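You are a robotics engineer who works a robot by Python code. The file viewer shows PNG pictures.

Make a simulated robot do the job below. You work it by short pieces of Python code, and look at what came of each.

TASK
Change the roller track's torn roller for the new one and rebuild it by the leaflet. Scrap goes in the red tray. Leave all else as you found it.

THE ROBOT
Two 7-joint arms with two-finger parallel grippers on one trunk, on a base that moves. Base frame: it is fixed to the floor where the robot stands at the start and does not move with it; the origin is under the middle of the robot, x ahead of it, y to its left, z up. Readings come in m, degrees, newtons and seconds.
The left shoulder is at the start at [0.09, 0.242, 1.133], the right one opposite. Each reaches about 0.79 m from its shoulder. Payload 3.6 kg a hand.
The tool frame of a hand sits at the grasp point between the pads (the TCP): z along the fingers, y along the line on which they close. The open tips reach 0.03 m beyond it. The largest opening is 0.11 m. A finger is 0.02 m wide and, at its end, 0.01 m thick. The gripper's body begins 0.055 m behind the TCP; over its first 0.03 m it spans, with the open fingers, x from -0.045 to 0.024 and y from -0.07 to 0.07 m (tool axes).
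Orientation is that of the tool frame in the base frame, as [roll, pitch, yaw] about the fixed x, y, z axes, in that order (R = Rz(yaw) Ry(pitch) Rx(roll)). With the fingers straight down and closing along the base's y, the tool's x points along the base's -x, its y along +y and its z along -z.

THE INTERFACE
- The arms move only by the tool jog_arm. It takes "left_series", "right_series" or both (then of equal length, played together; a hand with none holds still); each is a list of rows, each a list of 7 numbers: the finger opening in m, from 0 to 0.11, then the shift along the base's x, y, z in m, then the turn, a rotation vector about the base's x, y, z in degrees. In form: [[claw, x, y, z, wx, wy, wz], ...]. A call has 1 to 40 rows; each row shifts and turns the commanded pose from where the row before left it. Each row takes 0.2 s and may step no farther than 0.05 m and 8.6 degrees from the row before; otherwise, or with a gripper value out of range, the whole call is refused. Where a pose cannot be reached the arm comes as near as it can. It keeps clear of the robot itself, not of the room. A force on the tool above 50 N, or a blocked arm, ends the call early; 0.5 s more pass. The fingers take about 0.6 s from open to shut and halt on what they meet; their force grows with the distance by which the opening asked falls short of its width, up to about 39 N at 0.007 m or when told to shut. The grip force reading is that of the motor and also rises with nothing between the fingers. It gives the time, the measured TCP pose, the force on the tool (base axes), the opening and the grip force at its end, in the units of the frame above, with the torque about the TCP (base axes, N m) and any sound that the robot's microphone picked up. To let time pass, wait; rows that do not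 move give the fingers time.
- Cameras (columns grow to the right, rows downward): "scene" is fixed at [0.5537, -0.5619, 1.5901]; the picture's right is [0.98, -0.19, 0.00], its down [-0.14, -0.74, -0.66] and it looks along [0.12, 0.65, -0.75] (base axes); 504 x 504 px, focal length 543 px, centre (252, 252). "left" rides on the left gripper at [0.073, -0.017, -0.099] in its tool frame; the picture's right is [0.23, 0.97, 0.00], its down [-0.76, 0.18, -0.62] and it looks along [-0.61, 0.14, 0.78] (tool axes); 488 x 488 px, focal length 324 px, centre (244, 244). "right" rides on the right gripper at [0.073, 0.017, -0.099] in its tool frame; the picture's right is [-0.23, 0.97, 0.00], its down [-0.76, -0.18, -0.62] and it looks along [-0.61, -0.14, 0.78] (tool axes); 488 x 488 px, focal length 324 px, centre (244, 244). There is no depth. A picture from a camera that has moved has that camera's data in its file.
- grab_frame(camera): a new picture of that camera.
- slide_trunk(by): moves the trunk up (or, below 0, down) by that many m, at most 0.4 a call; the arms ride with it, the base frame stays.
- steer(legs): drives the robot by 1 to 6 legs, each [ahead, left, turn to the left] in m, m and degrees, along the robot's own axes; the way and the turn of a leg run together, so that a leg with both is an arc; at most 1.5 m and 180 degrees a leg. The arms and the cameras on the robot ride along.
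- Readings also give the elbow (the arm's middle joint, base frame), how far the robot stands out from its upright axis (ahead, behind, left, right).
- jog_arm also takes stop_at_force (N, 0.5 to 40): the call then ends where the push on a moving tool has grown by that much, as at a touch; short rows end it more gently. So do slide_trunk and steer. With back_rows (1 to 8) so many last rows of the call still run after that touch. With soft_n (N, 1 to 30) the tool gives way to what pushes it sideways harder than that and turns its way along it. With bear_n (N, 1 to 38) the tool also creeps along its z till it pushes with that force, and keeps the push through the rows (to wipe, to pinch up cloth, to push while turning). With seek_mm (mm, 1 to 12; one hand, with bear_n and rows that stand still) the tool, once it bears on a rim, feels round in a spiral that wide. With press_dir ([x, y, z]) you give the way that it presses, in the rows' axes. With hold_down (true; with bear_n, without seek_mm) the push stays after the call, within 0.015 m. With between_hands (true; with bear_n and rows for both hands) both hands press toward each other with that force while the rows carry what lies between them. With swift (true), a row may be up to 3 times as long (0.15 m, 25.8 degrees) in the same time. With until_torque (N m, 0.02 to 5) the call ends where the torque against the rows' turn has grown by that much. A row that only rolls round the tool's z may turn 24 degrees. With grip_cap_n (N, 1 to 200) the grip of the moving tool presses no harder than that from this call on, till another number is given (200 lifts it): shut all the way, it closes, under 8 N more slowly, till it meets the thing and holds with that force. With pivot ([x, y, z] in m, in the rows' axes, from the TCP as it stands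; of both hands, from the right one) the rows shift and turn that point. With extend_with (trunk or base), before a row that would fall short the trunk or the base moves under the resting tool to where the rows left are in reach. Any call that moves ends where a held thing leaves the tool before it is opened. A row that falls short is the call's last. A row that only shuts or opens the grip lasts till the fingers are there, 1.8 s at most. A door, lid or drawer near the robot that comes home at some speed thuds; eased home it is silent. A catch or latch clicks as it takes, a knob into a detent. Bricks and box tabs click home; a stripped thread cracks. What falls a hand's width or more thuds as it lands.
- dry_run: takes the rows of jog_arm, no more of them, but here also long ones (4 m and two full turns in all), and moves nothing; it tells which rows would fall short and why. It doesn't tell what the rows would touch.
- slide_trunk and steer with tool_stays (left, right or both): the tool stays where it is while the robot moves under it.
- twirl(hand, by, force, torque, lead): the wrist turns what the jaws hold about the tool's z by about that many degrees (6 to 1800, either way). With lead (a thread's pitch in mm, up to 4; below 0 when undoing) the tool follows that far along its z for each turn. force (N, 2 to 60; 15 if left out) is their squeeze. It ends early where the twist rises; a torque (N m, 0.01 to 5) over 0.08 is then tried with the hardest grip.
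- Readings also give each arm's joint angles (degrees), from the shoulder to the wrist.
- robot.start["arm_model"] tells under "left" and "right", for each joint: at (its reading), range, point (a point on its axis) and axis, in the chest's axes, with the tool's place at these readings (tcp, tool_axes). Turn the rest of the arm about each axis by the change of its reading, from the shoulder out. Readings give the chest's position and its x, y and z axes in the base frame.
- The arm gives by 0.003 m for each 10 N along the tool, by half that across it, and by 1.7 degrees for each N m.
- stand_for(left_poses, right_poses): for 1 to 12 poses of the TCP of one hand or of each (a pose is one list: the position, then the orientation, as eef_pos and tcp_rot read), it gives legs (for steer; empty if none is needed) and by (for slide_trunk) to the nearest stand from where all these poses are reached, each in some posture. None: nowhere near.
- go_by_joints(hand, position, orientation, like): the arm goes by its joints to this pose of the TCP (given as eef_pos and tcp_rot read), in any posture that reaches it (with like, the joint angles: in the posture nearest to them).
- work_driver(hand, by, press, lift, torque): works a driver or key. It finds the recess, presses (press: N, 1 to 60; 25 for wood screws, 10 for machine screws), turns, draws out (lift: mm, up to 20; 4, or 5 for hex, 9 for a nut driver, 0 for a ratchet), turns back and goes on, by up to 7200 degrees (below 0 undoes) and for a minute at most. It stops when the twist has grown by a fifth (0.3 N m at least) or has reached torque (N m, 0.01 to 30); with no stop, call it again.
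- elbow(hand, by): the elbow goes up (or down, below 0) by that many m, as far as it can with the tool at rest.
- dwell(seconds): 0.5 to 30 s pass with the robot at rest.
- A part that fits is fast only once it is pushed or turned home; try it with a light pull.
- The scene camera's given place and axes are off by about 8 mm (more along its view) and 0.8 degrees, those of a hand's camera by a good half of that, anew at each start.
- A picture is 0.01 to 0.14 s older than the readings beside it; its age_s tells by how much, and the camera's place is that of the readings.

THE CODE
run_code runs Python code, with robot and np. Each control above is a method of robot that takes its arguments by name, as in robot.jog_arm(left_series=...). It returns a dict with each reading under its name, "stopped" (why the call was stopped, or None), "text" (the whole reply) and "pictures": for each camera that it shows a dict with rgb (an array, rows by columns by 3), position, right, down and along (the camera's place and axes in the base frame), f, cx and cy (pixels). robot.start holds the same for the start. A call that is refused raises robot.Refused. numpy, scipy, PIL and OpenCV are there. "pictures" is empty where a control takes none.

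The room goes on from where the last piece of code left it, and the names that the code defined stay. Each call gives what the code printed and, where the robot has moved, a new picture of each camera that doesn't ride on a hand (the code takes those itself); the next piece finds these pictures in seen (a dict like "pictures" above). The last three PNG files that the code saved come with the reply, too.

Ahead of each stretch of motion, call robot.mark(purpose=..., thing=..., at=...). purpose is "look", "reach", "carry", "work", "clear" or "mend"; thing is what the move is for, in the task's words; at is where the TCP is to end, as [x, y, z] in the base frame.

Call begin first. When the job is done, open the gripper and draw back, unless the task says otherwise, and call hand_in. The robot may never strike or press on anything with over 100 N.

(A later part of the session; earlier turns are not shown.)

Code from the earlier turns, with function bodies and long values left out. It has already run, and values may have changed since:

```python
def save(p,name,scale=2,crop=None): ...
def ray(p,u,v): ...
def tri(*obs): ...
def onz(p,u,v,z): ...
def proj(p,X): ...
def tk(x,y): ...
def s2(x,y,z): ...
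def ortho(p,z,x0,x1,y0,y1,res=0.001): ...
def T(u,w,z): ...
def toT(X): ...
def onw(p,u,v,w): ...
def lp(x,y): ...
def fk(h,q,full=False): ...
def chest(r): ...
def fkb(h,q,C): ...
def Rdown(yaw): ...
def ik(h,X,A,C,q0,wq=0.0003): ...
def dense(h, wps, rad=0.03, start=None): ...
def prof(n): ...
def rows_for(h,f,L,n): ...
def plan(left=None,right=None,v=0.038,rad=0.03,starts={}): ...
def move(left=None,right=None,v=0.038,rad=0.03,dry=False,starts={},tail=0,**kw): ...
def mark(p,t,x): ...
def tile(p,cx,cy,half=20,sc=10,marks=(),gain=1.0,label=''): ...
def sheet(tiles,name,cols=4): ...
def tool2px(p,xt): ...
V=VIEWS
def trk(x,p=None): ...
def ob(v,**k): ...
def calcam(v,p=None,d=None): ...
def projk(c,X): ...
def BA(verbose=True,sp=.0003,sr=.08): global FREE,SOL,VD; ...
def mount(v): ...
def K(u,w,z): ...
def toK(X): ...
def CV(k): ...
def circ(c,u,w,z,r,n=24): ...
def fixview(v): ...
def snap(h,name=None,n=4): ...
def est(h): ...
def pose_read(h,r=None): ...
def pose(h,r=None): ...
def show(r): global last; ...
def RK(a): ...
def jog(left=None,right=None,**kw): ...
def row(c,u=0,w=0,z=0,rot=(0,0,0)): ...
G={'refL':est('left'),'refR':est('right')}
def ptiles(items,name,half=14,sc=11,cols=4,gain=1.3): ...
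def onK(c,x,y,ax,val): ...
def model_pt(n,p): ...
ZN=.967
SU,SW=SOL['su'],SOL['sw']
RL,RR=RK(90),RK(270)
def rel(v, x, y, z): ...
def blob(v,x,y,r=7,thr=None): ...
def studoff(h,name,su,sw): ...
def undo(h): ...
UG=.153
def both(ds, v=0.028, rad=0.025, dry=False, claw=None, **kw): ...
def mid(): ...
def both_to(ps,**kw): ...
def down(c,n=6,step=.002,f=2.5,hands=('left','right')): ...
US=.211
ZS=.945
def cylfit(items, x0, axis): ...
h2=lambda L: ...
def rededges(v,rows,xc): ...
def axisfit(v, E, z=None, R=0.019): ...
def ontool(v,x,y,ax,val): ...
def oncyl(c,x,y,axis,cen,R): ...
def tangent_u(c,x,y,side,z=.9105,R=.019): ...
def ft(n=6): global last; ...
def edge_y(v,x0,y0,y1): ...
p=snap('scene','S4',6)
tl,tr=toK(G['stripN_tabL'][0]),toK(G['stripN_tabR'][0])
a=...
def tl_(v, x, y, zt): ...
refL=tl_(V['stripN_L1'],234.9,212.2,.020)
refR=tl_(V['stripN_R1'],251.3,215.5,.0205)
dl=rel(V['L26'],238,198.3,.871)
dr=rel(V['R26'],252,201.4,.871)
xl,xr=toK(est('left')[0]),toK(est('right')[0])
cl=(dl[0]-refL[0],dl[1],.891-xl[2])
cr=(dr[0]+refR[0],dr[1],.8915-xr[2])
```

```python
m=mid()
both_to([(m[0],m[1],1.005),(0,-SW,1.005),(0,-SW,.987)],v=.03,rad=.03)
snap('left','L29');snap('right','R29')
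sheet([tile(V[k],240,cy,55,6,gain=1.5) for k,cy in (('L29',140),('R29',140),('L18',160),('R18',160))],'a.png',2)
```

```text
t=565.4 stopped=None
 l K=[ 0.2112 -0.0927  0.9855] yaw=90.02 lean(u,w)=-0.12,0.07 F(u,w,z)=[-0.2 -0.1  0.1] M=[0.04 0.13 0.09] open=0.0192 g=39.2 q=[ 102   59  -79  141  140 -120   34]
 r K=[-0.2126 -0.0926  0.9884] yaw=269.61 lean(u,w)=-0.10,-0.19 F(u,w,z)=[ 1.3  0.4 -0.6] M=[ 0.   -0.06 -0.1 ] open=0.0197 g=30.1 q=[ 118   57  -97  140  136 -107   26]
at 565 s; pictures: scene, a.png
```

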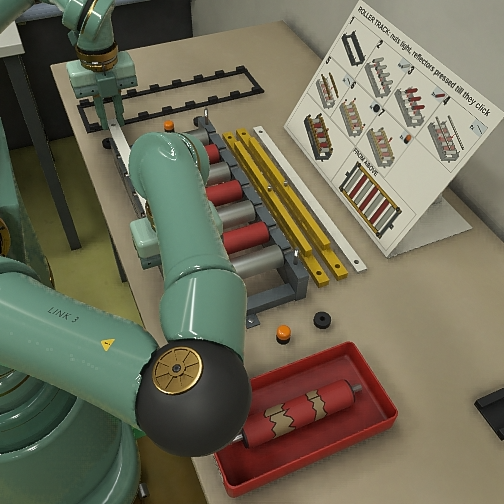

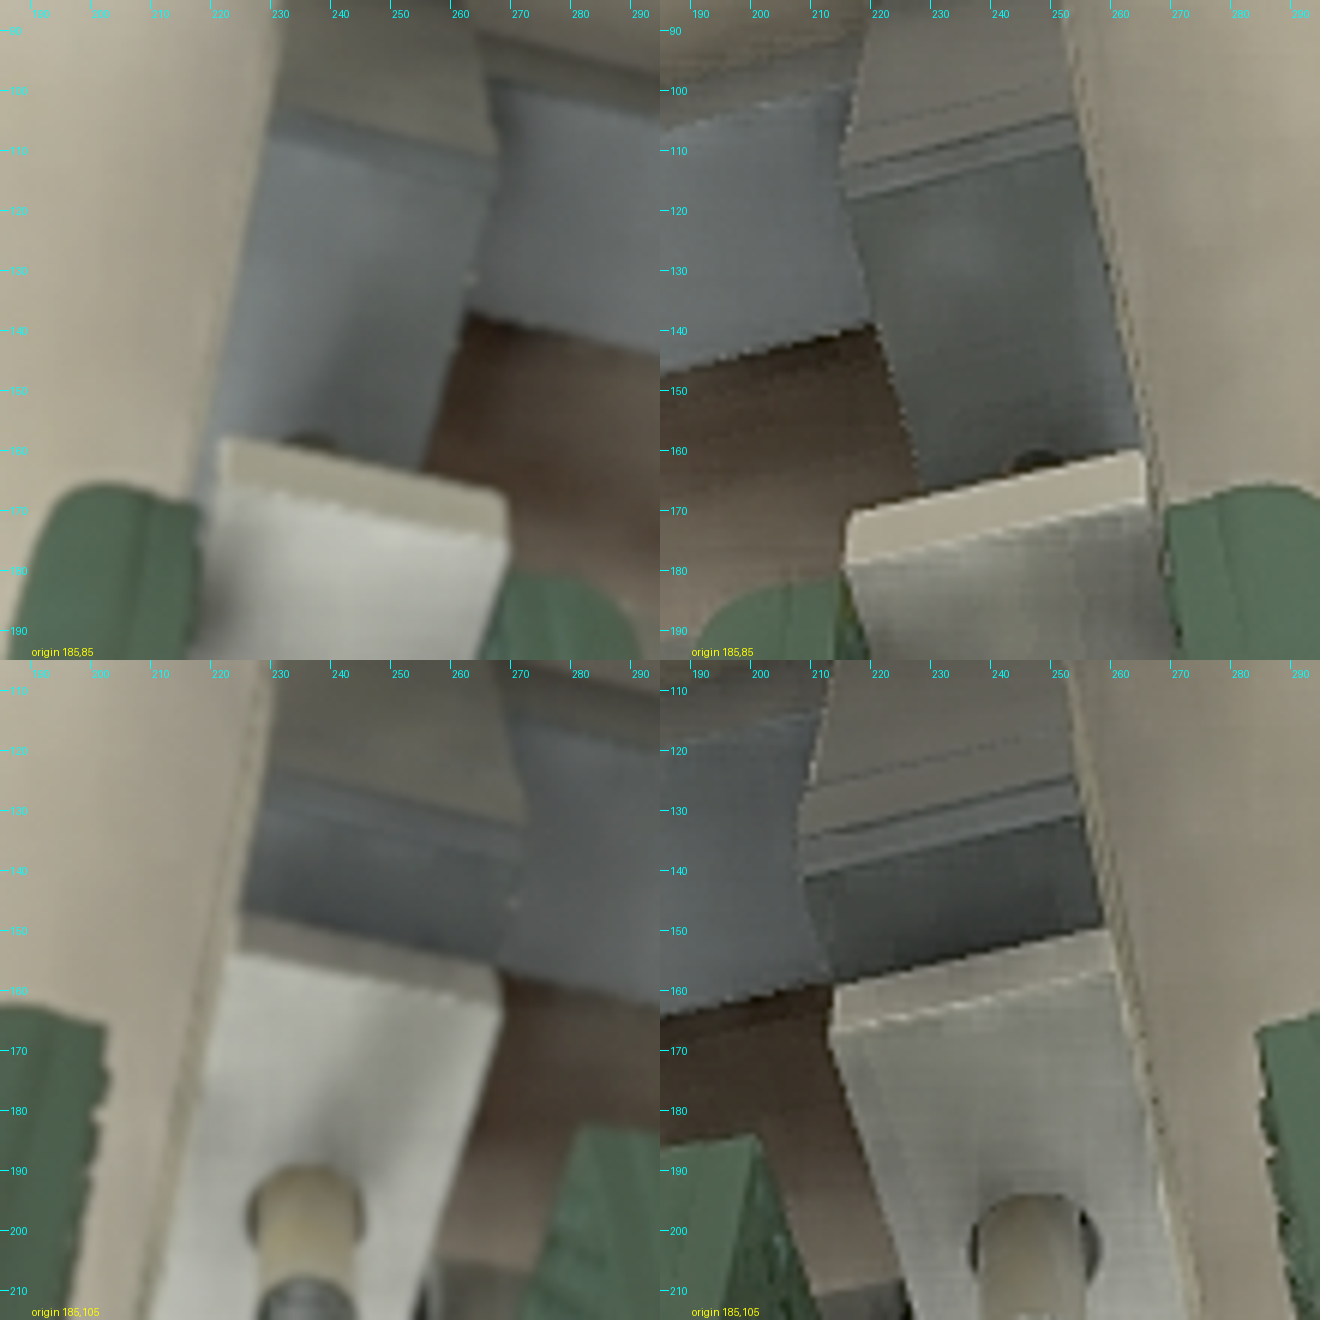

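```python
FZ=.9168
def midrel(v,pts,z): return np.mean([rel(v,*p,z) for p in pts],0)
offL=rel(V['L18'],235.6,233.3,SOL['sz'])-midrel(V['L18'],[(227.2,122.8),(272.6,133)],FZ)
offR=rel(V['R18'],248.1,243.6,SOL['sz'])-midrel(V['R18'],[(207.6,135),(255,123.6)],FZ)
print('corner->stud',offL,offR)
def hole(v,x,y,dz): return rel(v,x,y,toK(v['tcp'])[2]-dz)
sl=midrel(V['L29'],[(229.3,102.8),(268.2,111.3)],FZ)+offL;sr=midrel(V['R29'],[(215,113.6),(254.8,103.7)],FZ)+offR
print('stud',sl,sr,'foot',rel(V['L29'],236.5,156.8,FZ),rel(V['R29'],248,159.8,FZ))
hl=hole(V['L29'],235,211.2,.020);hr=hole(V['R29'],252,216.2,.021);print('hole',hl,hr)
print('err',sl-hl,sr-hr)
for k,pts in (('L29',[(229.3,102.8),(268.2,111.3)]),('R29',[(215,113.6),(254.8,103.7)]),('L18',[(227.2,122.8),(272.6,133)]),('R18',[(207.6,135),(255,123.6)])): print(k,np.linalg.norm(rel(V[k],*pts[0],FZ)-rel(V[k],*pts[1],FZ)).round(4))
```

```text
corner->stud [-0.0306  0.0005  0.0361] [0.03015 0.00045 0.0361 ]
stud [-0.006   0.     -0.0331] [ 0.0082   0.00065 -0.0357 ] foot [-0.0022 -0.0009 -0.0692] [ 0.0047 -0.0003 -0.0718]
hole [-0.0056 -0.0003 -0.02  ] [ 0.0067 -0.0004 -0.021 ]
err [-0.0004  0.0003 -0.0131] [ 0.0015   0.00105 -0.0147 ]
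L29 0.0198
R29 0.0196
L18 0.0202
R18 0.0195
at 565 s; pictures: none, as the robot has not moved
```

```python
mark('carry','near strip',K(US,-SW,ZS))
L=[row(.012,.0003,0,-.002)]+[row(.012,z=-.003)]*3+[row(.012,z=-.005)]*5+[row(.012,z=-.002)]*5
R=[row(.012,.0003,.0007,-.002)]+L[1:]
jog(left=L,right=R,stop_at_force=7)
snap('left','L30');snap('right','R30')
sheet([tile(V[k],240,205,65,5) for k in ('L30','R30')],'a.png',2)
```

```text
t=568.6 stopped=stopped in row 14 (left hand): the force on the tool changed by as much as was asked; the commanded pose now lies on the row's line, as far along as the tool got
 l K=[ 0.2128 -0.0933  0.9447] yaw=90.10 lean(u,w)=-0.24,0.10 F(u,w,z)=[-0.5 -0.2 -0.4] M=[0.   0.08 0.17] open=0.0192 g=39.1 q=[  94   60  -80  142  129 -117   31]
 r K=[-0.2121 -0.093   0.947 ] yaw=269.75 lean(u,w)=-0.12,-0.10 F(u,w,z)=[ 0.2 -0.5 -0.4] M=[ 0.01 -0.09  0.  ] open=0.0197 g=30.9 q=[ 111   57  -99  141  126 -104   26]
 | stopped in row 14 (left hand): the force on the tool changed by as much as was asked; the commanded pose now lies on the row's line, as far along as the tool got
at 569 s; pictures: scene, a.png
```

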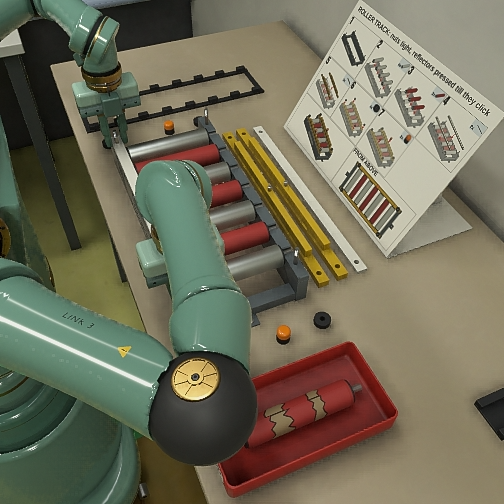

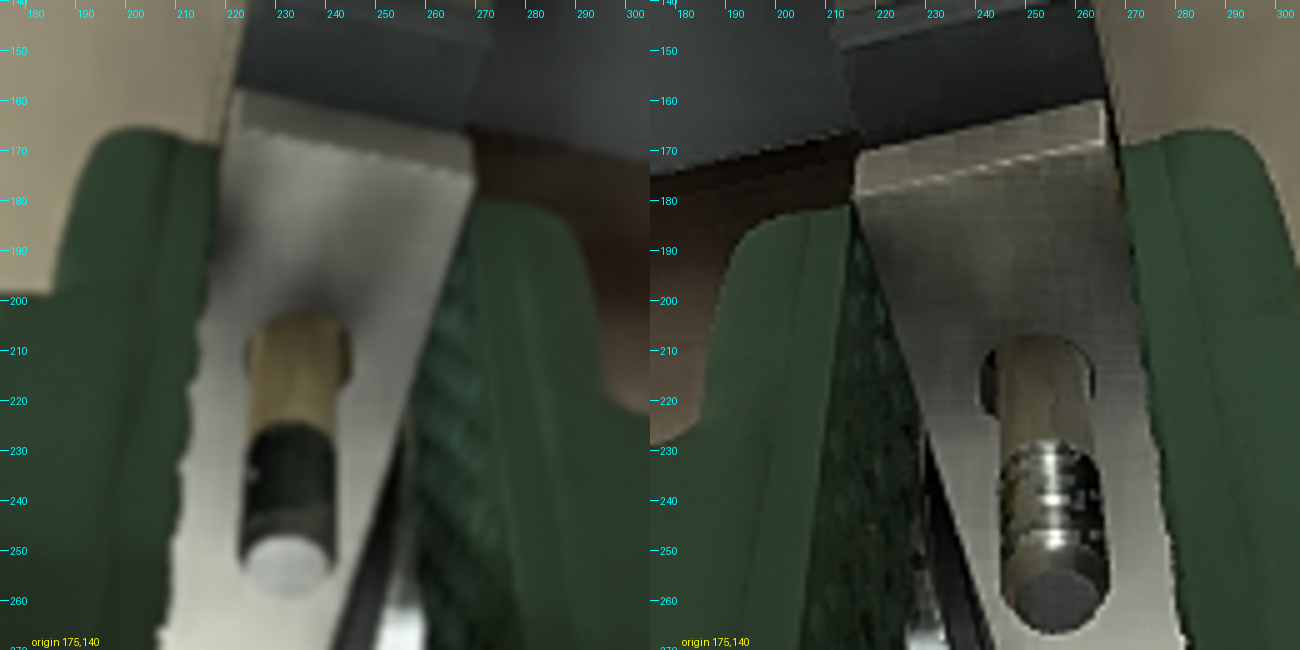

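```python
jog(left=[row(.012,z=-.0005),row(.012),row(.03)],right=[row(.012,0,-.0003,-.0018),row(.012),row(.03)])
xl,xr=toK(est('left')[0]),toK(est('right')[0])
tl,tr=toK(G['stripF_tabL'][0]),toK(G['stripF_tabR'][0])
mark('reach','far strip',K(tl[0],tl[1],.884))
a=dict(left=[(K(xl[0],xl[1],1.005),None,None),(K(tl[0],tl[1],1.005),RL,.029),(K(tl[0],tl[1],.897),None,None)],
       right=[(K(xr[0],xr[1],1.005),None,None),(K(tr[0],tr[1],1.005),RR,.029),(K(tr[0],tr[1],.897),None,None)])
move(**a,v=.038)
snap('left','L31');snap('right','R31')
sheet([tile(V[k],240,185,50,6) for k in ('L31','R31')],'a.png',2)
```

```text
t=569.8 stopped=None
 l K=[ 0.2116 -0.0927  0.9449] yaw=89.82 lean(u,w)=-0.11,0.10 F(u,w,z)=[-0.1  0.2 -0.1] M=[-0.01 -0.01  0.  ] open=0.0305 g=0.1 q=[  94   60  -80  142  129 -117   31]
 r K=[-0.2124 -0.093   0.9457] yaw=269.84 lean(u,w)=-0.13,-0.11 F(u,w,z)=[-0.3  0.9  0.3] M=[-0.03 -0.01 -0.01] open=0.0303 g=0.0 q=[ 111   57  -99  141  125 -104   26]
t=573.3 stopped=None
 l K=[0.2112 0.2176 0.8956] yaw=90.04 lean(u,w)=0.07,0.05 F(u,w,z)=[-0.3 -0.1  0.9] M=[0.   0.   0.02] open=0.0297 g=0.1 q=[  88   22  -69   53  109 -117  -22]
 r K=[-0.2119  0.2198  0.8949] yaw=269.89 lean(u,w)=0.28,0.00 F(u,w,z)=[-0.1 -0.   0. ] M=[0.02 0.01 0.02] open=0.0296 g=0.0 q=[  96   20  -88   50  119 -105  -28]
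at 573 s; pictures: scene, a.png
```

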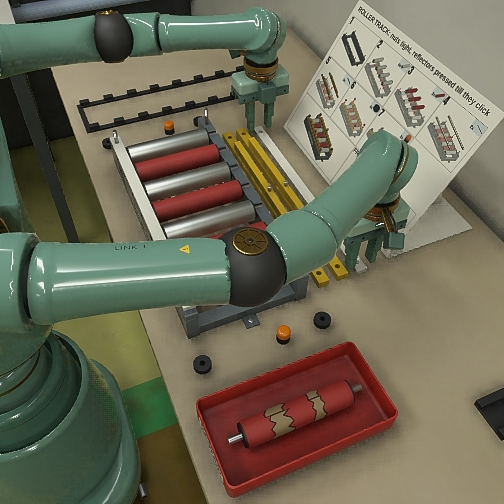

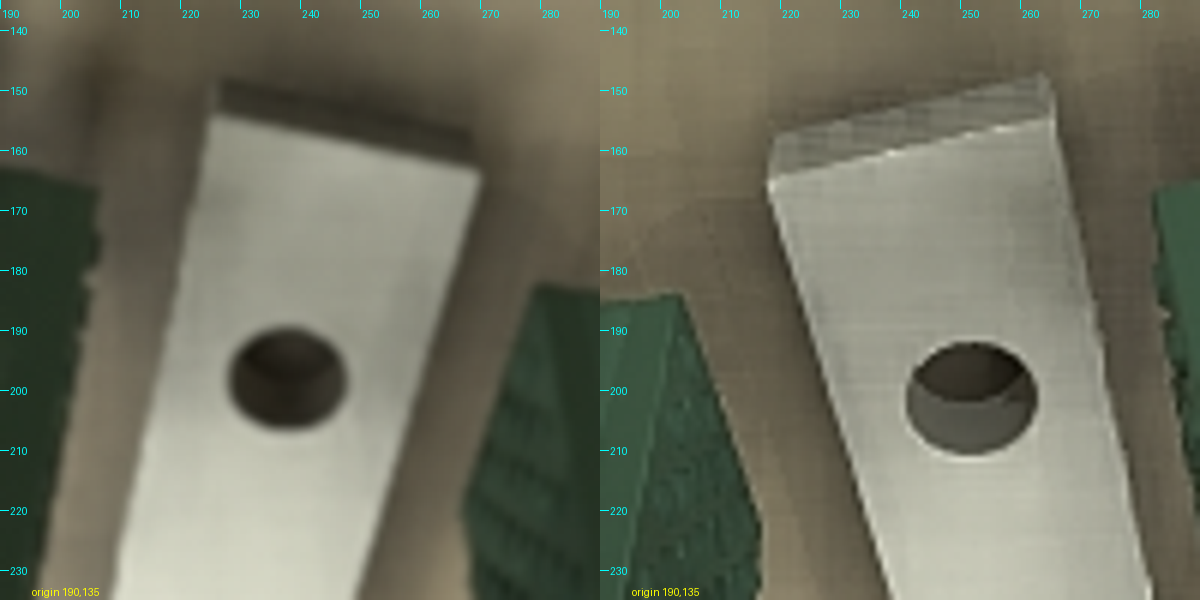

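```python
cl=np.array([-.0003,.0011,-.0117]);cr=np.array([-.0001,-.0009,-.011])
jog(left=[row(.029,*cl/2)]*2+[row(.029),row(.012)],right=[row(.029,*cr/2)]*2+[row(.029),row(.012)])
mark('carry','far strip',K(US,SW,ZS))
m=mid()
both_to([(m[0],m[1],1.0),(0,SW,1.0),(0,SW,.987)],v=.026,rad=.025)
snap('left','L32');snap('right','R32')
sheet([tile(V[k],240,cy,hf,6,gain=1.5) for k,cy,hf in (('L32',160,70),('R32',160,70))],'a.png',2)
sheet([tile(V[k],240,cy,hf,6,gain=1.5) for k,cy,hf in (('L17',160,55),('R17',160,55))],'b.png',2)
```

```text
t=574.6 stopped=None
 l K=[0.2125 0.2181 0.8835] yaw=89.87 lean(u,w)=0.05,0.05 F(u,w,z)=[-0.9  0.6  0.1] M=[-0.02  0.01 -0.04] open=0.0195 g=27.4 q=[  87   21  -69   52  108 -115  -24]
 r K=[-0.2105  0.2192  0.8837] yaw=269.84 lean(u,w)=0.28,-0.08 F(u,w,z)=[0.7 0.9 0.2] M=[-0.04  0.    0.03] open=0.0195 g=31.1 q=[  95   20  -88   50  118 -104  -28]
t=577.4 stopped=None
 l K=[0.2113 0.0946 0.9874] yaw=90.03 lean(u,w)=0.47,-0.19 F(u,w,z)=[ 0.2 -0.2 -0.6] M=[0.07 0.18 0.12] open=0.0195 g=38.7 q=[  98   42  -76   97  134 -128   11]
 r K=[-0.2135  0.0947  0.9884] yaw=269.71 lean(u,w)=0.16,0.09 F(u,w,z)=[-0.9 -0.3 -0.7] M=[-0.06 -0.02 -0.11] open=0.0195 g=31.0 q=[ 110   41  -92   96  134 -113    2]
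at 577 s; pictures: scene, a.png, b.png
```

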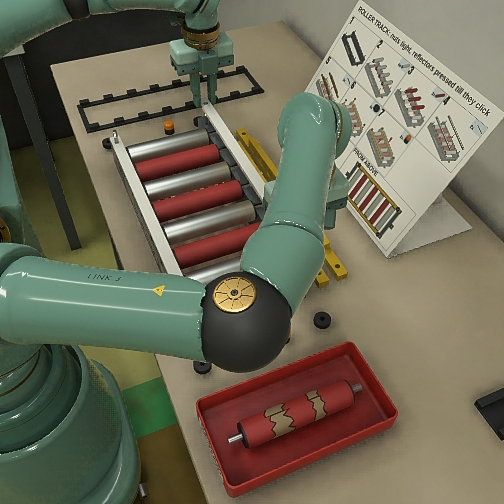

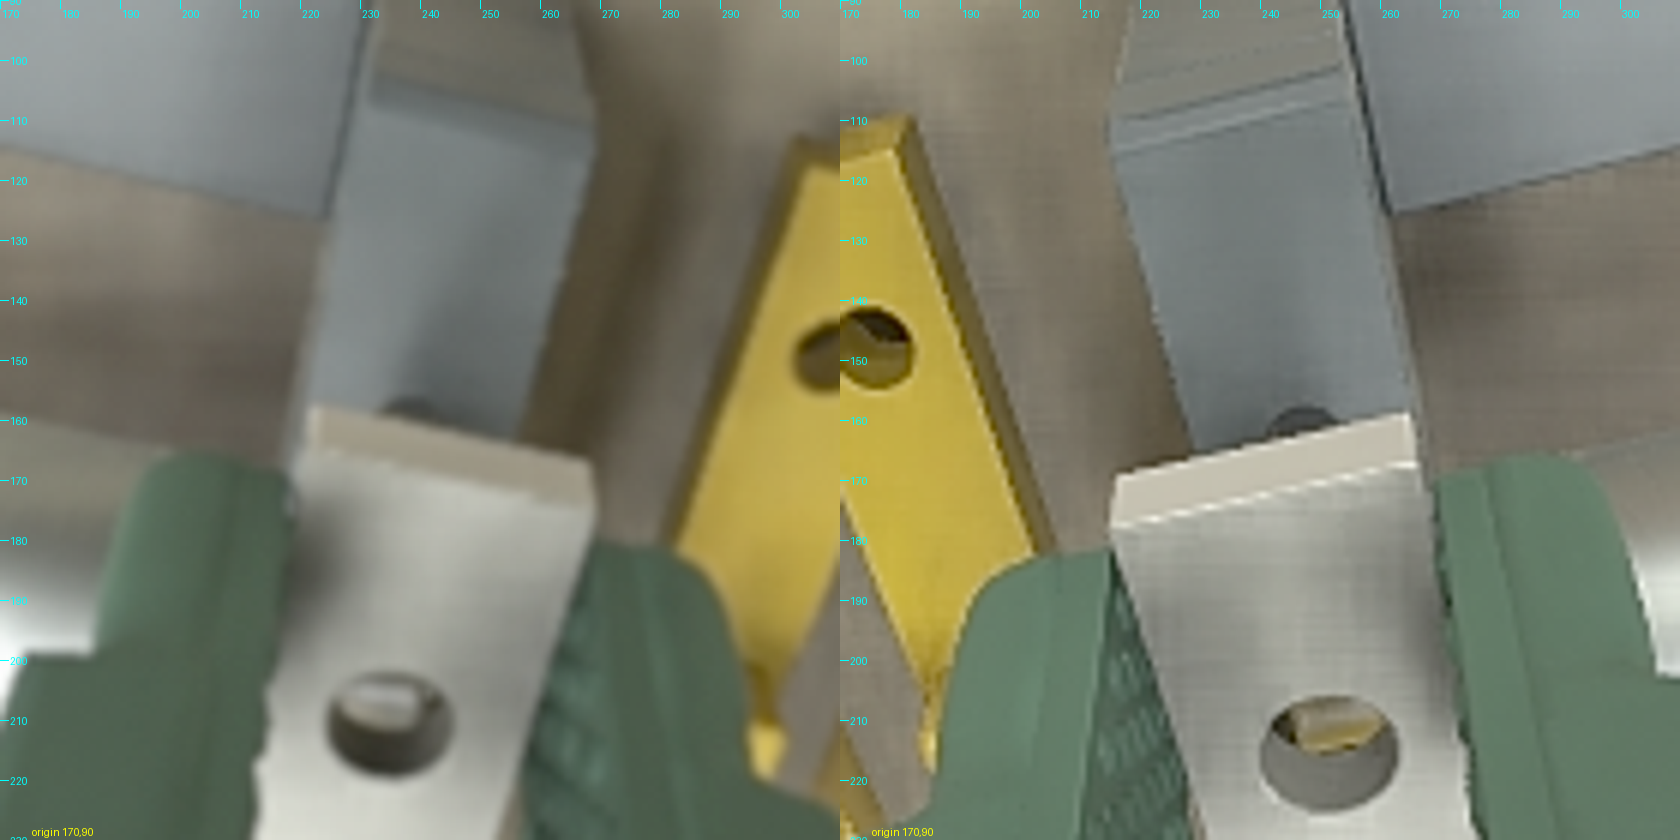

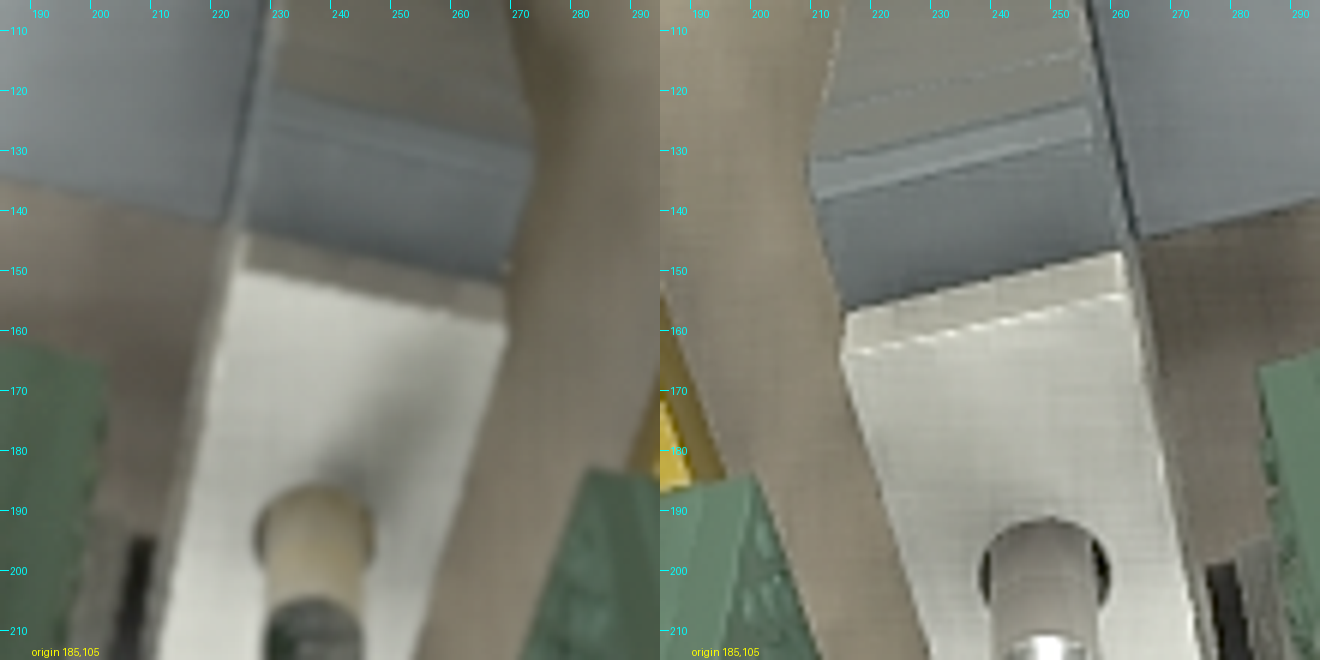

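```python
L=[row(.012,0,.0003,-.002)]+[row(.012,z=-.003)]*3+[row(.012,z=-.005)]*5+[row(.012,z=-.002)]*5
R=[row(.012,0,0,-.002)]+L[1:]
jog(left=L,right=R,stop_at_force=7)
snap('left','L33');snap('right','R33')
sheet([tile(V[k],240,205,65,5) for k in ('L33','R33')],'a.png',2)
```

```text
t=580.9 stopped=stopped in row 14 (left hand): the force on the tool changed by as much as was asked; the commanded pose now lies on the row's line, as far along as the tool got
 l K=[0.2125 0.0952 0.9455] yaw=90.02 lean(u,w)=-0.02,0.10 F(u,w,z)=[-0.2 -0.   2. ] M=[-0.03  0.1  -0.04] open=0.0195 g=39.1 q=[  91   42  -74   98  126 -124    7]
 r K=[-0.2124  0.0945  0.9456] yaw=270.00 lean(u,w)=0.30,0.13 F(u,w,z)=[0.5 1.1 2.6] M=[ 0.03  0.06 -0.11] open=0.0195 g=31.0 q=[ 104   42  -92   97  126 -109    0]
 | stopped in row 14 (left hand): the force on the tool changed by as much as was asked; the commanded pose now lies on the row's line, as far along as the tool got
at 581 s; pictures: scene, a.png
```

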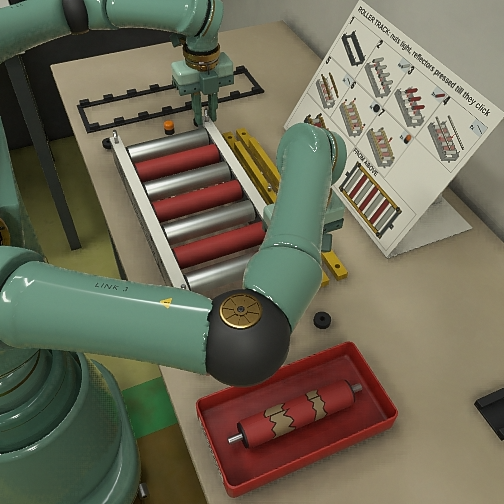

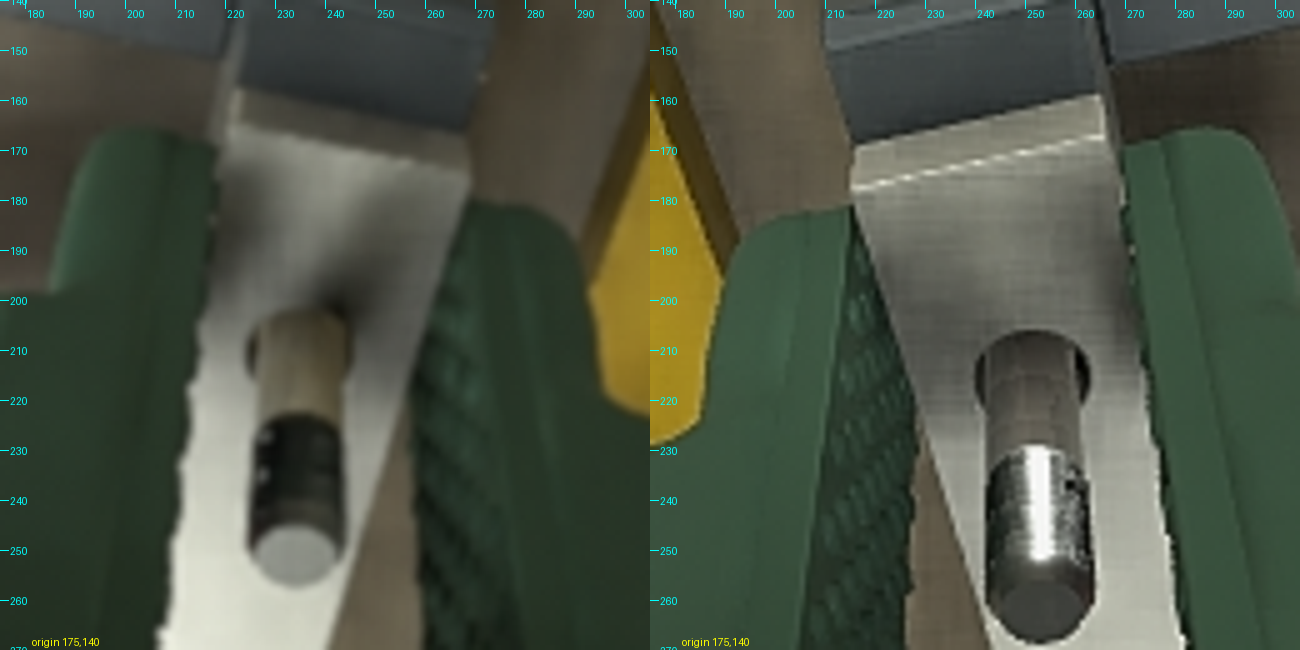

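```python
jog(left=[row(.028)],right=[row(.028)])
xl,xr=toK(est('left')[0]),toK(est('right')[0])
mark('reach','far rail',K(UG,.144,.897))
a=dict(left=[(K(xl[0],xl[1],.998),None,None),(K(UG,.144,.998),RL,.024),(K(UG,.144,.915),None,None)],
       right=[(K(xr[0],xr[1],.998),None,None),(K(-UG,.1435,.998),RR,.024),(K(-UG,.1435,.915),None,None)])
move(**a,v=.03,rad=.02)
snap('left','L34');snap('right','R34')
sheet([tile(V['L34'],270,55,30,8,gain=1.4),tile(V['R34'],213,50,30,8,gain=1.4),tile(V['railF_tabL'],270,55,30,8,gain=1.4),tile(V['railF_tabR'],213,50,30,8,gain=1.4)],'a.png',2)
```

```text
t=581.6 stopped=None
 l K=[0.2118 0.0949 0.9446] yaw=90.03 lean(u,w)=-0.02,0.01 F(u,w,z)=[ 1.  -0.5  0.4] M=[-0.    0.01  0.01] open=0.0286 g=0.0 q=[  91   42  -74   98  126 -124    7]
 r K=[-0.2122  0.0941  0.9454] yaw=269.95 lean(u,w)=0.28,0.05 F(u,w,z)=[ 0.2 -0.4  0.8] M=[ 0.02 -0.03  0.01] open=0.0285 g=0.0 q=[ 104   42  -92   97  126 -108    0]
t=584.0 stopped=None
 l K=[0.1516 0.1442 0.9158] yaw=90.02 lean(u,w)=-0.01,-0.24 F(u,w,z)=[-0.8  0.3  0. ] M=[ 0.   -0.02 -0.01] open=0.0243 g=0.0 q=[  90   28  -75   80  119 -120    2]
 r K=[-0.1546  0.1438  0.9153] yaw=270.03 lean(u,w)=-0.15,-0.15 F(u,w,z)=[ 0.5 -0.5  0.1] M=[-0.01 -0.01 -0.01] open=0.0242 g=0.1 q=[ 100   27  -91   79  123 -106   -4]
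at 584 s; pictures: scene, a.png
```

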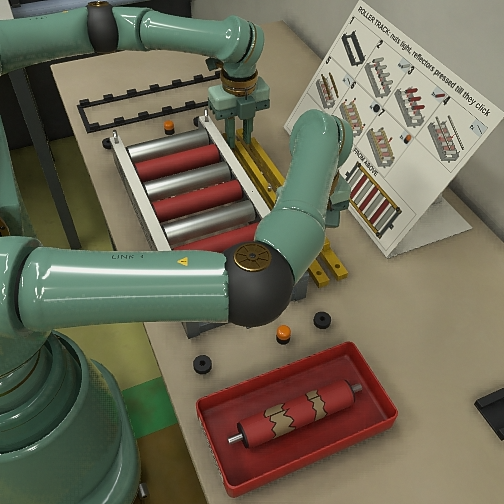

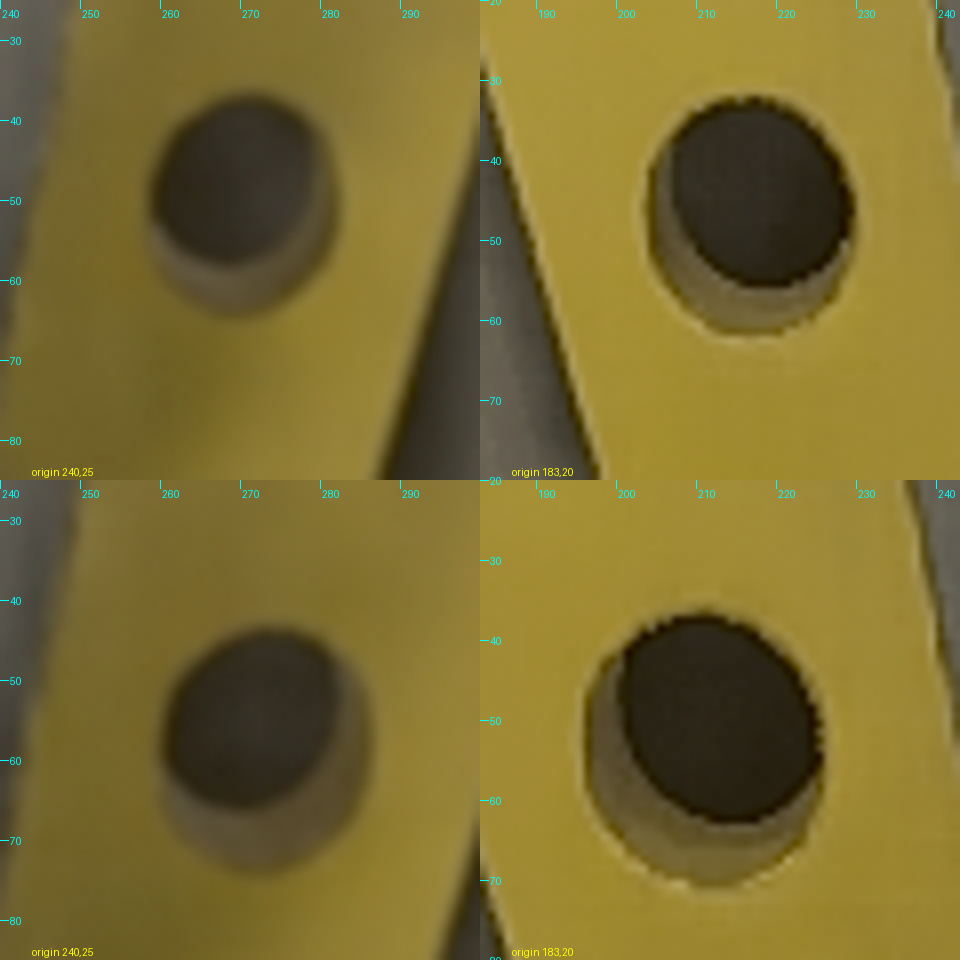

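```python
rL=hole(V['railF_L1'],270.3,59.3,.029);rR=hole(V['railF_R1'],212.5,54,.029)
def rail_grip(nl,pl,nr,pr):
    dl=rel(V[nl],*pl,.868)-rL;dr=rel(V[nr],*pr,.868)-rR;print(dl,dr)
    xl,xr=toK(est('left')[0]),toK(est('right')[0])
    cl=np.array([dl[0],dl[1],.8972-xl[2]]);cr=np.array([dr[0],dr[1],.8972-xr[2]])
    jog(left=[row(.024,*cl/2)]*2+[row(.024),row(.005)],right=[row(.024,*cr/2)]*2+[row(.024),row(.005)])
rail_grip('L34',(270.5,50.6),'R34',(216.8,47))
mark('carry','far rail',K(UG,SW,ZN))
m=mid()
both_to([(m[0],m[1],1.012),(0,SW,1.012),(0,SW,1.0)],v=.024,rad=.014)
snap('left','L35');snap('right','R35')
sheet([tile(V['L35'],270,55,25,12,gain=1.5),tile(V['R35'],213,50,25,12,gain=1.5)],'a.png',2)
```

```text
[ 0.0004  0.0004 -0.0188] [ 0.0003  0.     -0.0186]
t=585.7 stopped=None
 l K=[0.1525 0.1451 0.8973] yaw=90.11 lean(u,w)=0.05,-0.30 F(u,w,z)=[-1.2  0.3 -0.3] M=[0.09 0.   0.06] open=0.0133 g=33.7 q=[  87   27  -74   80  116 -119    1]
 r K=[-0.1536  0.1432  0.8967] yaw=269.98 lean(u,w)=-0.27,-0.02 F(u,w,z)=[ 0.2 -0.2 -0.7] M=[-0.1   0.02  0.05] open=0.0136 g=35.8 q=[  98   27  -91   79  120 -105   -5]
t=588.2 stopped=None
 l K=[0.1531 0.0932 0.9996] yaw=90.24 lean(u,w)=-0.02,-0.29 F(u,w,z)=[-0.1  0.2 -0.7] M=[ 0.04 -0.02  0.08] open=0.0133 g=33.9 q=[ 102   34  -79   95  136 -126   16]
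 r K=[-0.1525  0.0936  0.9997] yaw=269.97 lean(u,w)=-0.46,0.01 F(u,w,z)=[-0.1 -0.1 -1.5] M=[-0.03 -0.12  0.03] open=0.0136 g=35.7 q=[ 111   32  -92   94  135 -113    8]
at 588 s; pictures: scene, a.png
```

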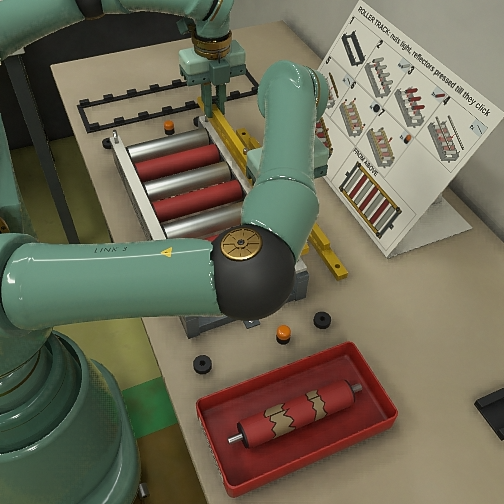

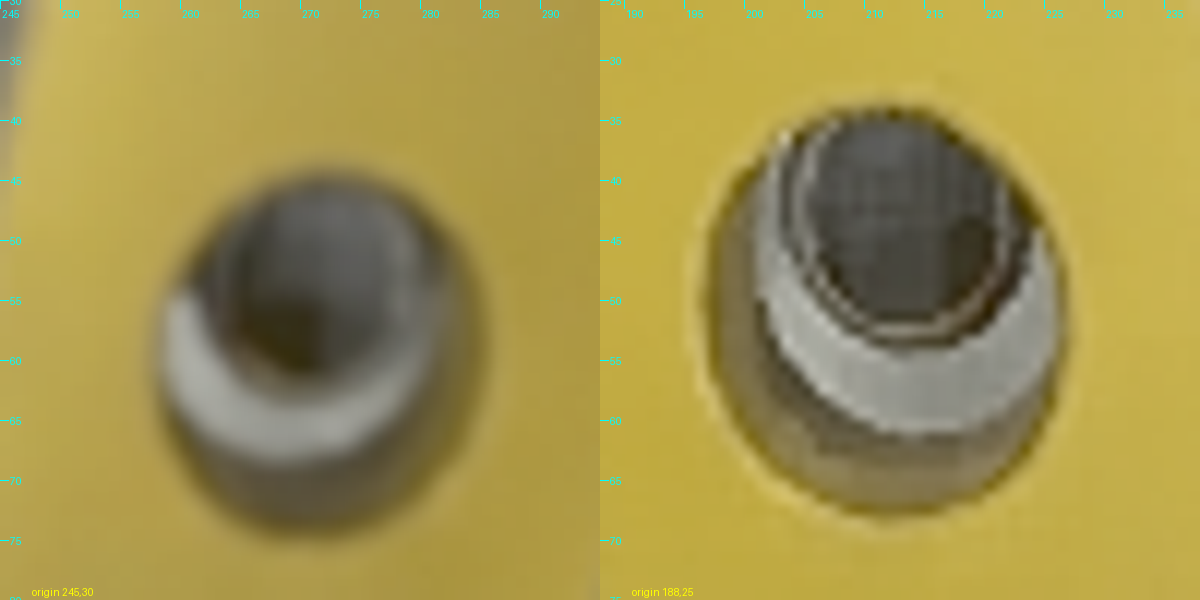

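```python
def rail_down(nl,hl,sl,nr,hr,sr):
    el=rel(V[nl],*sl,SOL['sz'])-hole(V[nl],*hl,.029);er=rel(V[nr],*sr,SOL['sz'])-hole(V[nr],*hr,.029);print(el,er)
    du=(el[0]+er[0])/2
    rest=[row(.005,z=-.003)]*3+[row(.005,z=-.005)]*3+[row(.005,z=-.002)]*6
    return jog(left=[row(.005,du,el[1],-.001)]+rest,right=[row(.005,du,er[1],-.001)]+rest,stop_at_force=7)
rail_down('L35',(271.8,59.5),(271.6,52.5),'R35',(211.7,51),(213.1,42.3))
snap('left','L36');snap('right','R36')
sheet([tile(V['L36'],273,55,40,6,gain=1.3),tile(V['R36'],205,50,40,6,gain=1.3)],'a.png',2)
```

```text
[-0.0001  0.0012 -0.0181] [-0.0006  0.0006 -0.018 ]
t=591.5 stopped=stopped in row 13 (right hand): the force on the tool changed by as much as was asked; the commanded pose now lies on the row's line, as far along as the tool got
 l K=[0.1517 0.0952 0.9663] yaw=89.97 lean(u,w)=0.01,-0.02 F(u,w,z)=[-0.9  0.5 -1.3] M=[ 0.1  -0.05 -0.01] open=0.0133 g=33.6 q=[  96   34  -77   95  130 -125   15]
 r K=[-0.1516  0.0952  0.9668] yaw=269.95 lean(u,w)=-0.31,0.09 F(u,w,z)=[ 1.1  0.7 -1.1] M=[-0.14 -0.11 -0.06] open=0.0136 g=36.1 q=[ 107   32  -92   94  130 -110    7]
 | stopped in row 13 (right hand): the force on the tool changed by as much as was asked; the commanded pose now lies on the row's line, as far along as the tool got
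at 592 s; pictures: scene, a.png
```

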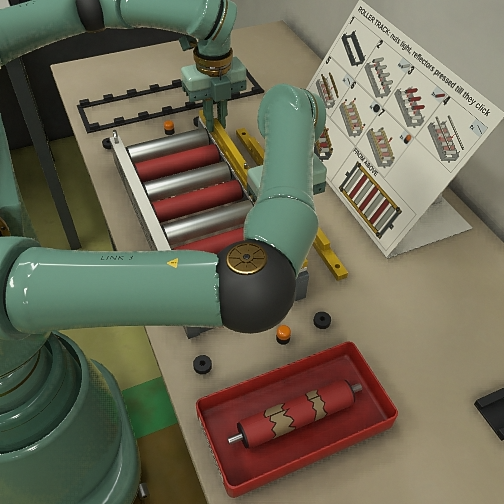

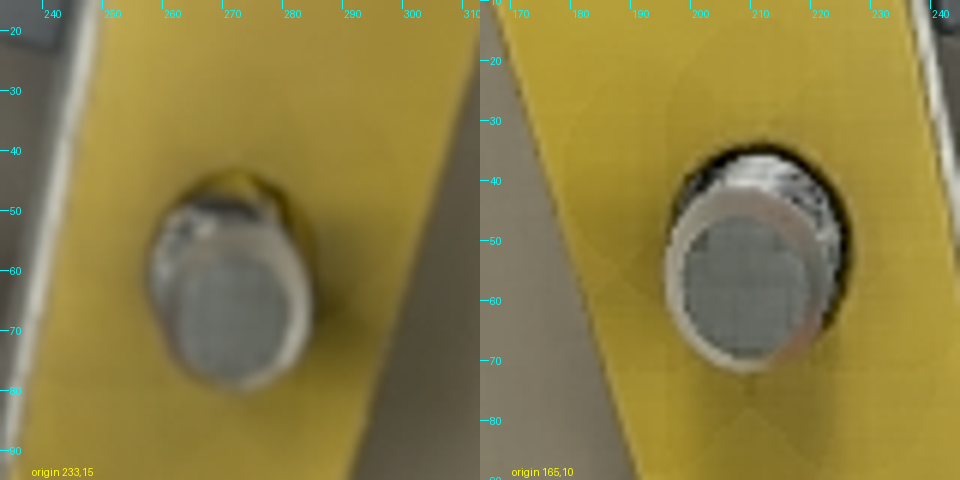

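```python
jog(left=[row(.005,0,-.0005,-.0006),row(.026)],right=[row(.005,0,0,-.0006),row(.026)])
xl,xr=toK(est('left')[0]),toK(est('right')[0])
mark('reach','near rail',K(UG,.179,.897))
a=dict(left=[(K(xl[0],xl[1],1.003),None,None),(K(UG,.1786,1.003),RL,.024),(K(UG,.1786,.915),None,None)],
       right=[(K(xr[0],xr[1],1.003),None,None),(K(-.152,.1796,1.003),RR,.024),(K(-.152,.1796,.915),None,None)])
move(**a,v=.03,rad=.018)
snap('left','L37');snap('right','R37')
sheet([tile(V['L37'],270,55,30,8,gain=1.4),tile(V['R37'],213,50,30,8,gain=1.4)],'a.png',2)
```

```text
t=592.2 stopped=None
 l K=[0.1527 0.0952 0.9659] yaw=89.99 lean(u,w)=-0.08,-0.09 F(u,w,z)=[ 0.4 -0.1  0.6] M=[ 0.02  0.   -0.01] open=0.0255 g=0.1 q=[  96   34  -77   95  130 -124   14]
 r K=[-0.1531  0.0936  0.9659] yaw=269.89 lean(u,w)=-0.27,0.11 F(u,w,z)=[ 0.2  0.5 -0.4] M=[-0.02 -0.02  0.02] open=0.0251 g=0.0 q=[ 107   33  -92   94  130 -110    7]
t=594.8 stopped=None
 l K=[0.1519 0.1778 0.9146] yaw=89.88 lean(u,w)=0.13,0.18 F(u,w,z)=[0.7 0.3 0.8] M=[-0.01 -0.02  0.  ] open=0.0244 g=0.0 q=[  90   23  -74   69  116 -120   -5]
 r K=[-0.1511  0.1793  0.9137] yaw=269.95 lean(u,w)=0.07,-0.20 F(u,w,z)=[ 0.3 -0.4 -0.5] M=[0.   0.   0.01] open=0.0245 g=0.0 q=[  99   21  -89   66  122 -108  -11]
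at 595 s; pictures: scene, a.png
```

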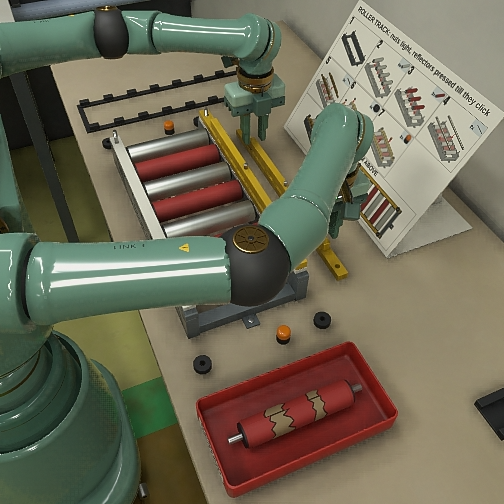

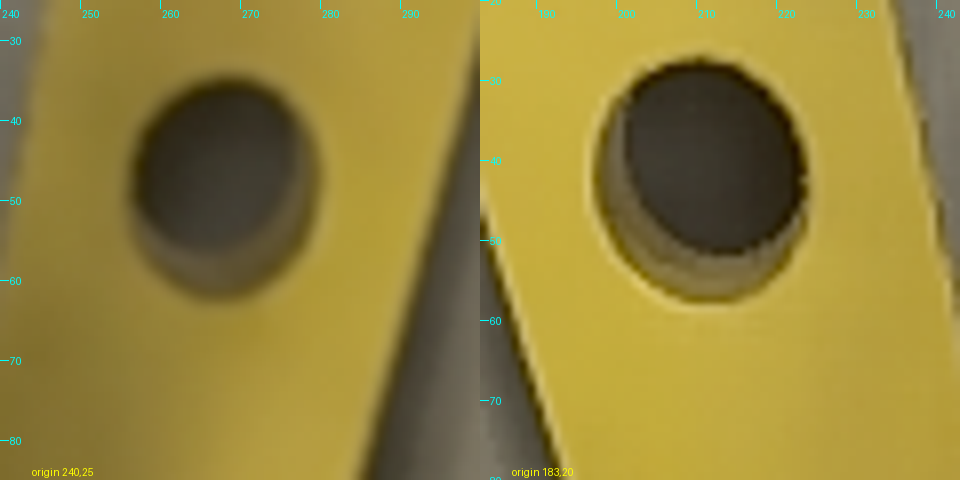

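```python
rail_grip('L37',(268.1,48.5),'R37',(210.5,42.4))
mark('carry','near rail',K(UG,-SW,ZN))
m=mid()
both_to([(m[0],m[1],1.032),(0,-SW,1.032),(0,-SW,1.0)],v=.028,rad=.025)
snap('left','L38');snap('right','R38')
sheet([tile(V['L38'],270,55,25,12,gain=1.5),tile(V['R38'],213,50,25,12,gain=1.5)],'a.png',2)
```

```text
[ 0.0011 -0.0003 -0.018 ] [-0.0016  0.0015 -0.0162]
t=596.1 stopped=None
 l K=[0.1548 0.1771 0.8981] yaw=90.12 lean(u,w)=0.16,0.11 F(u,w,z)=[-0.8  0.8  0.8] M=[-0.05 -0.07  0.11] open=0.0135 g=32.9 q=[  88   23  -74   69  114 -118   -7]
 r K=[-0.1522  0.1811  0.8982] yaw=270.14 lean(u,w)=0.01,0.00 F(u,w,z)=[ 1.  -0.7  0.7] M=[-0.   -0.12  0.04] open=0.0133 g=33.6 q=[  97   21  -89   65  120 -106  -12]
t=600.2 stopped=None
 l K=[ 0.1527 -0.0953  0.9994] yaw=90.38 lean(u,w)=0.15,-0.00 F(u,w,z)=[ 1.6  1.  -1.3] M=[ 0.05 -0.03  0.28] open=0.0134 g=32.7 q=[ 108   46  -82  138  141 -116   43]
 r K=[-0.1545 -0.0921  1.0003] yaw=270.30 lean(u,w)=0.11,-0.07 F(u,w,z)=[-1.4 -0.8 -1.7] M=[-0.06 -0.06  0.11] open=0.0134 g=32.8 q=[ 120   44  -94  137  138 -104   34]
at 600 s; pictures: scene, a.png
```

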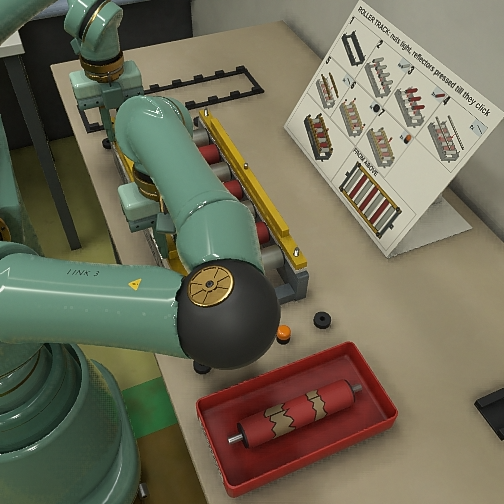

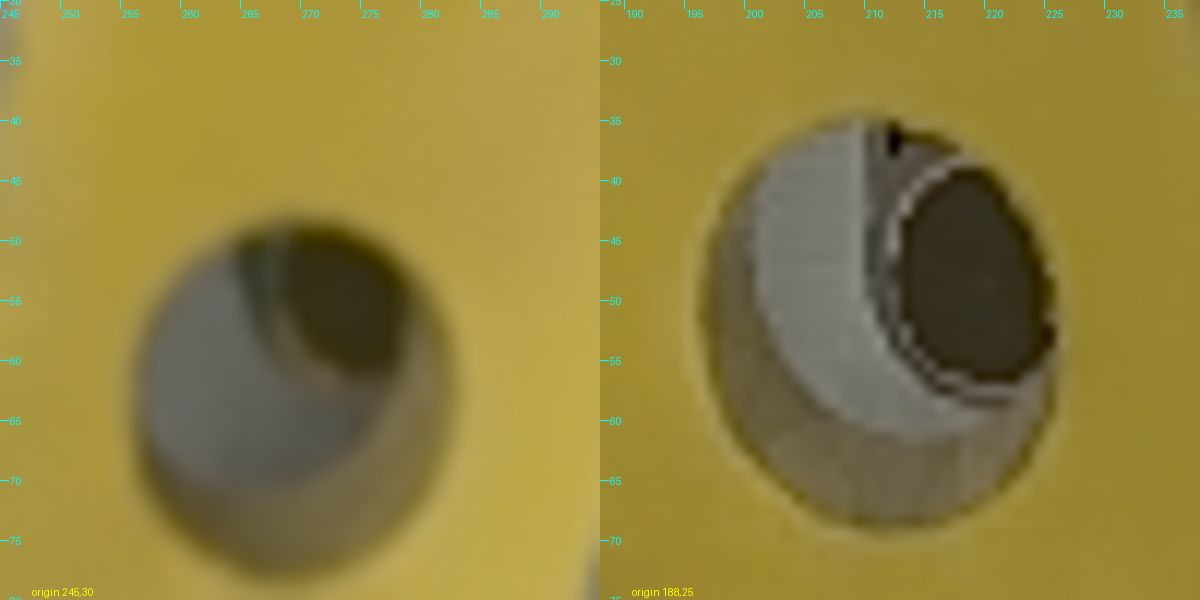

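```python
el=rel(V['L38'],276.3,52.6,SOL['sz'])-hole(V['L38'],269.5,63.2,.029);er=rel(V['R38'],220.8,47.5,SOL['sz'])-hole(V['R38'],211,52,.029);print(el,er)
du=(el[0]+er[0])/2;wm=(el[1]+er[1])/2;sl_=(el[1]-er[1])/(2*SU);dy=-np.degrees(sl_)
jog(left=[row(.005,du,wm+sl_*UG,-.001,(0,0,dy))],right=[row(.005,du,wm-sl_*UG,-.001,(0,0,dy))])
snap('left','L39');snap('right','R39')
sheet([tile(V['L39'],270,55,25,12,gain=1.5),tile(V['R39'],213,50,25,12,gain=1.5)],'a.png',2)
```

```text
[ 0.0018  0.0035 -0.0175] [ 0.0017 -0.0019 -0.0184]
t=600.9 stopped=None
 l K=[ 0.1548 -0.0922  0.9981] yaw=89.70 lean(u,w)=0.34,0.07 F(u,w,z)=[ 1.5  0.9 -1.6] M=[0.03 0.04 0.28] open=0.0134 g=33.7 q=[ 108   46  -82  138  141 -117   42]
 r K=[-0.153  -0.0916  0.9988] yaw=269.65 lean(u,w)=0.18,-0.04 F(u,w,z)=[-1.7 -1.  -1.8] M=[-0.01  0.04  0.09] open=0.0133 g=33.3 q=[ 120   44  -95  137  137 -104   34]
at 601 s; pictures: scene, a.png
```

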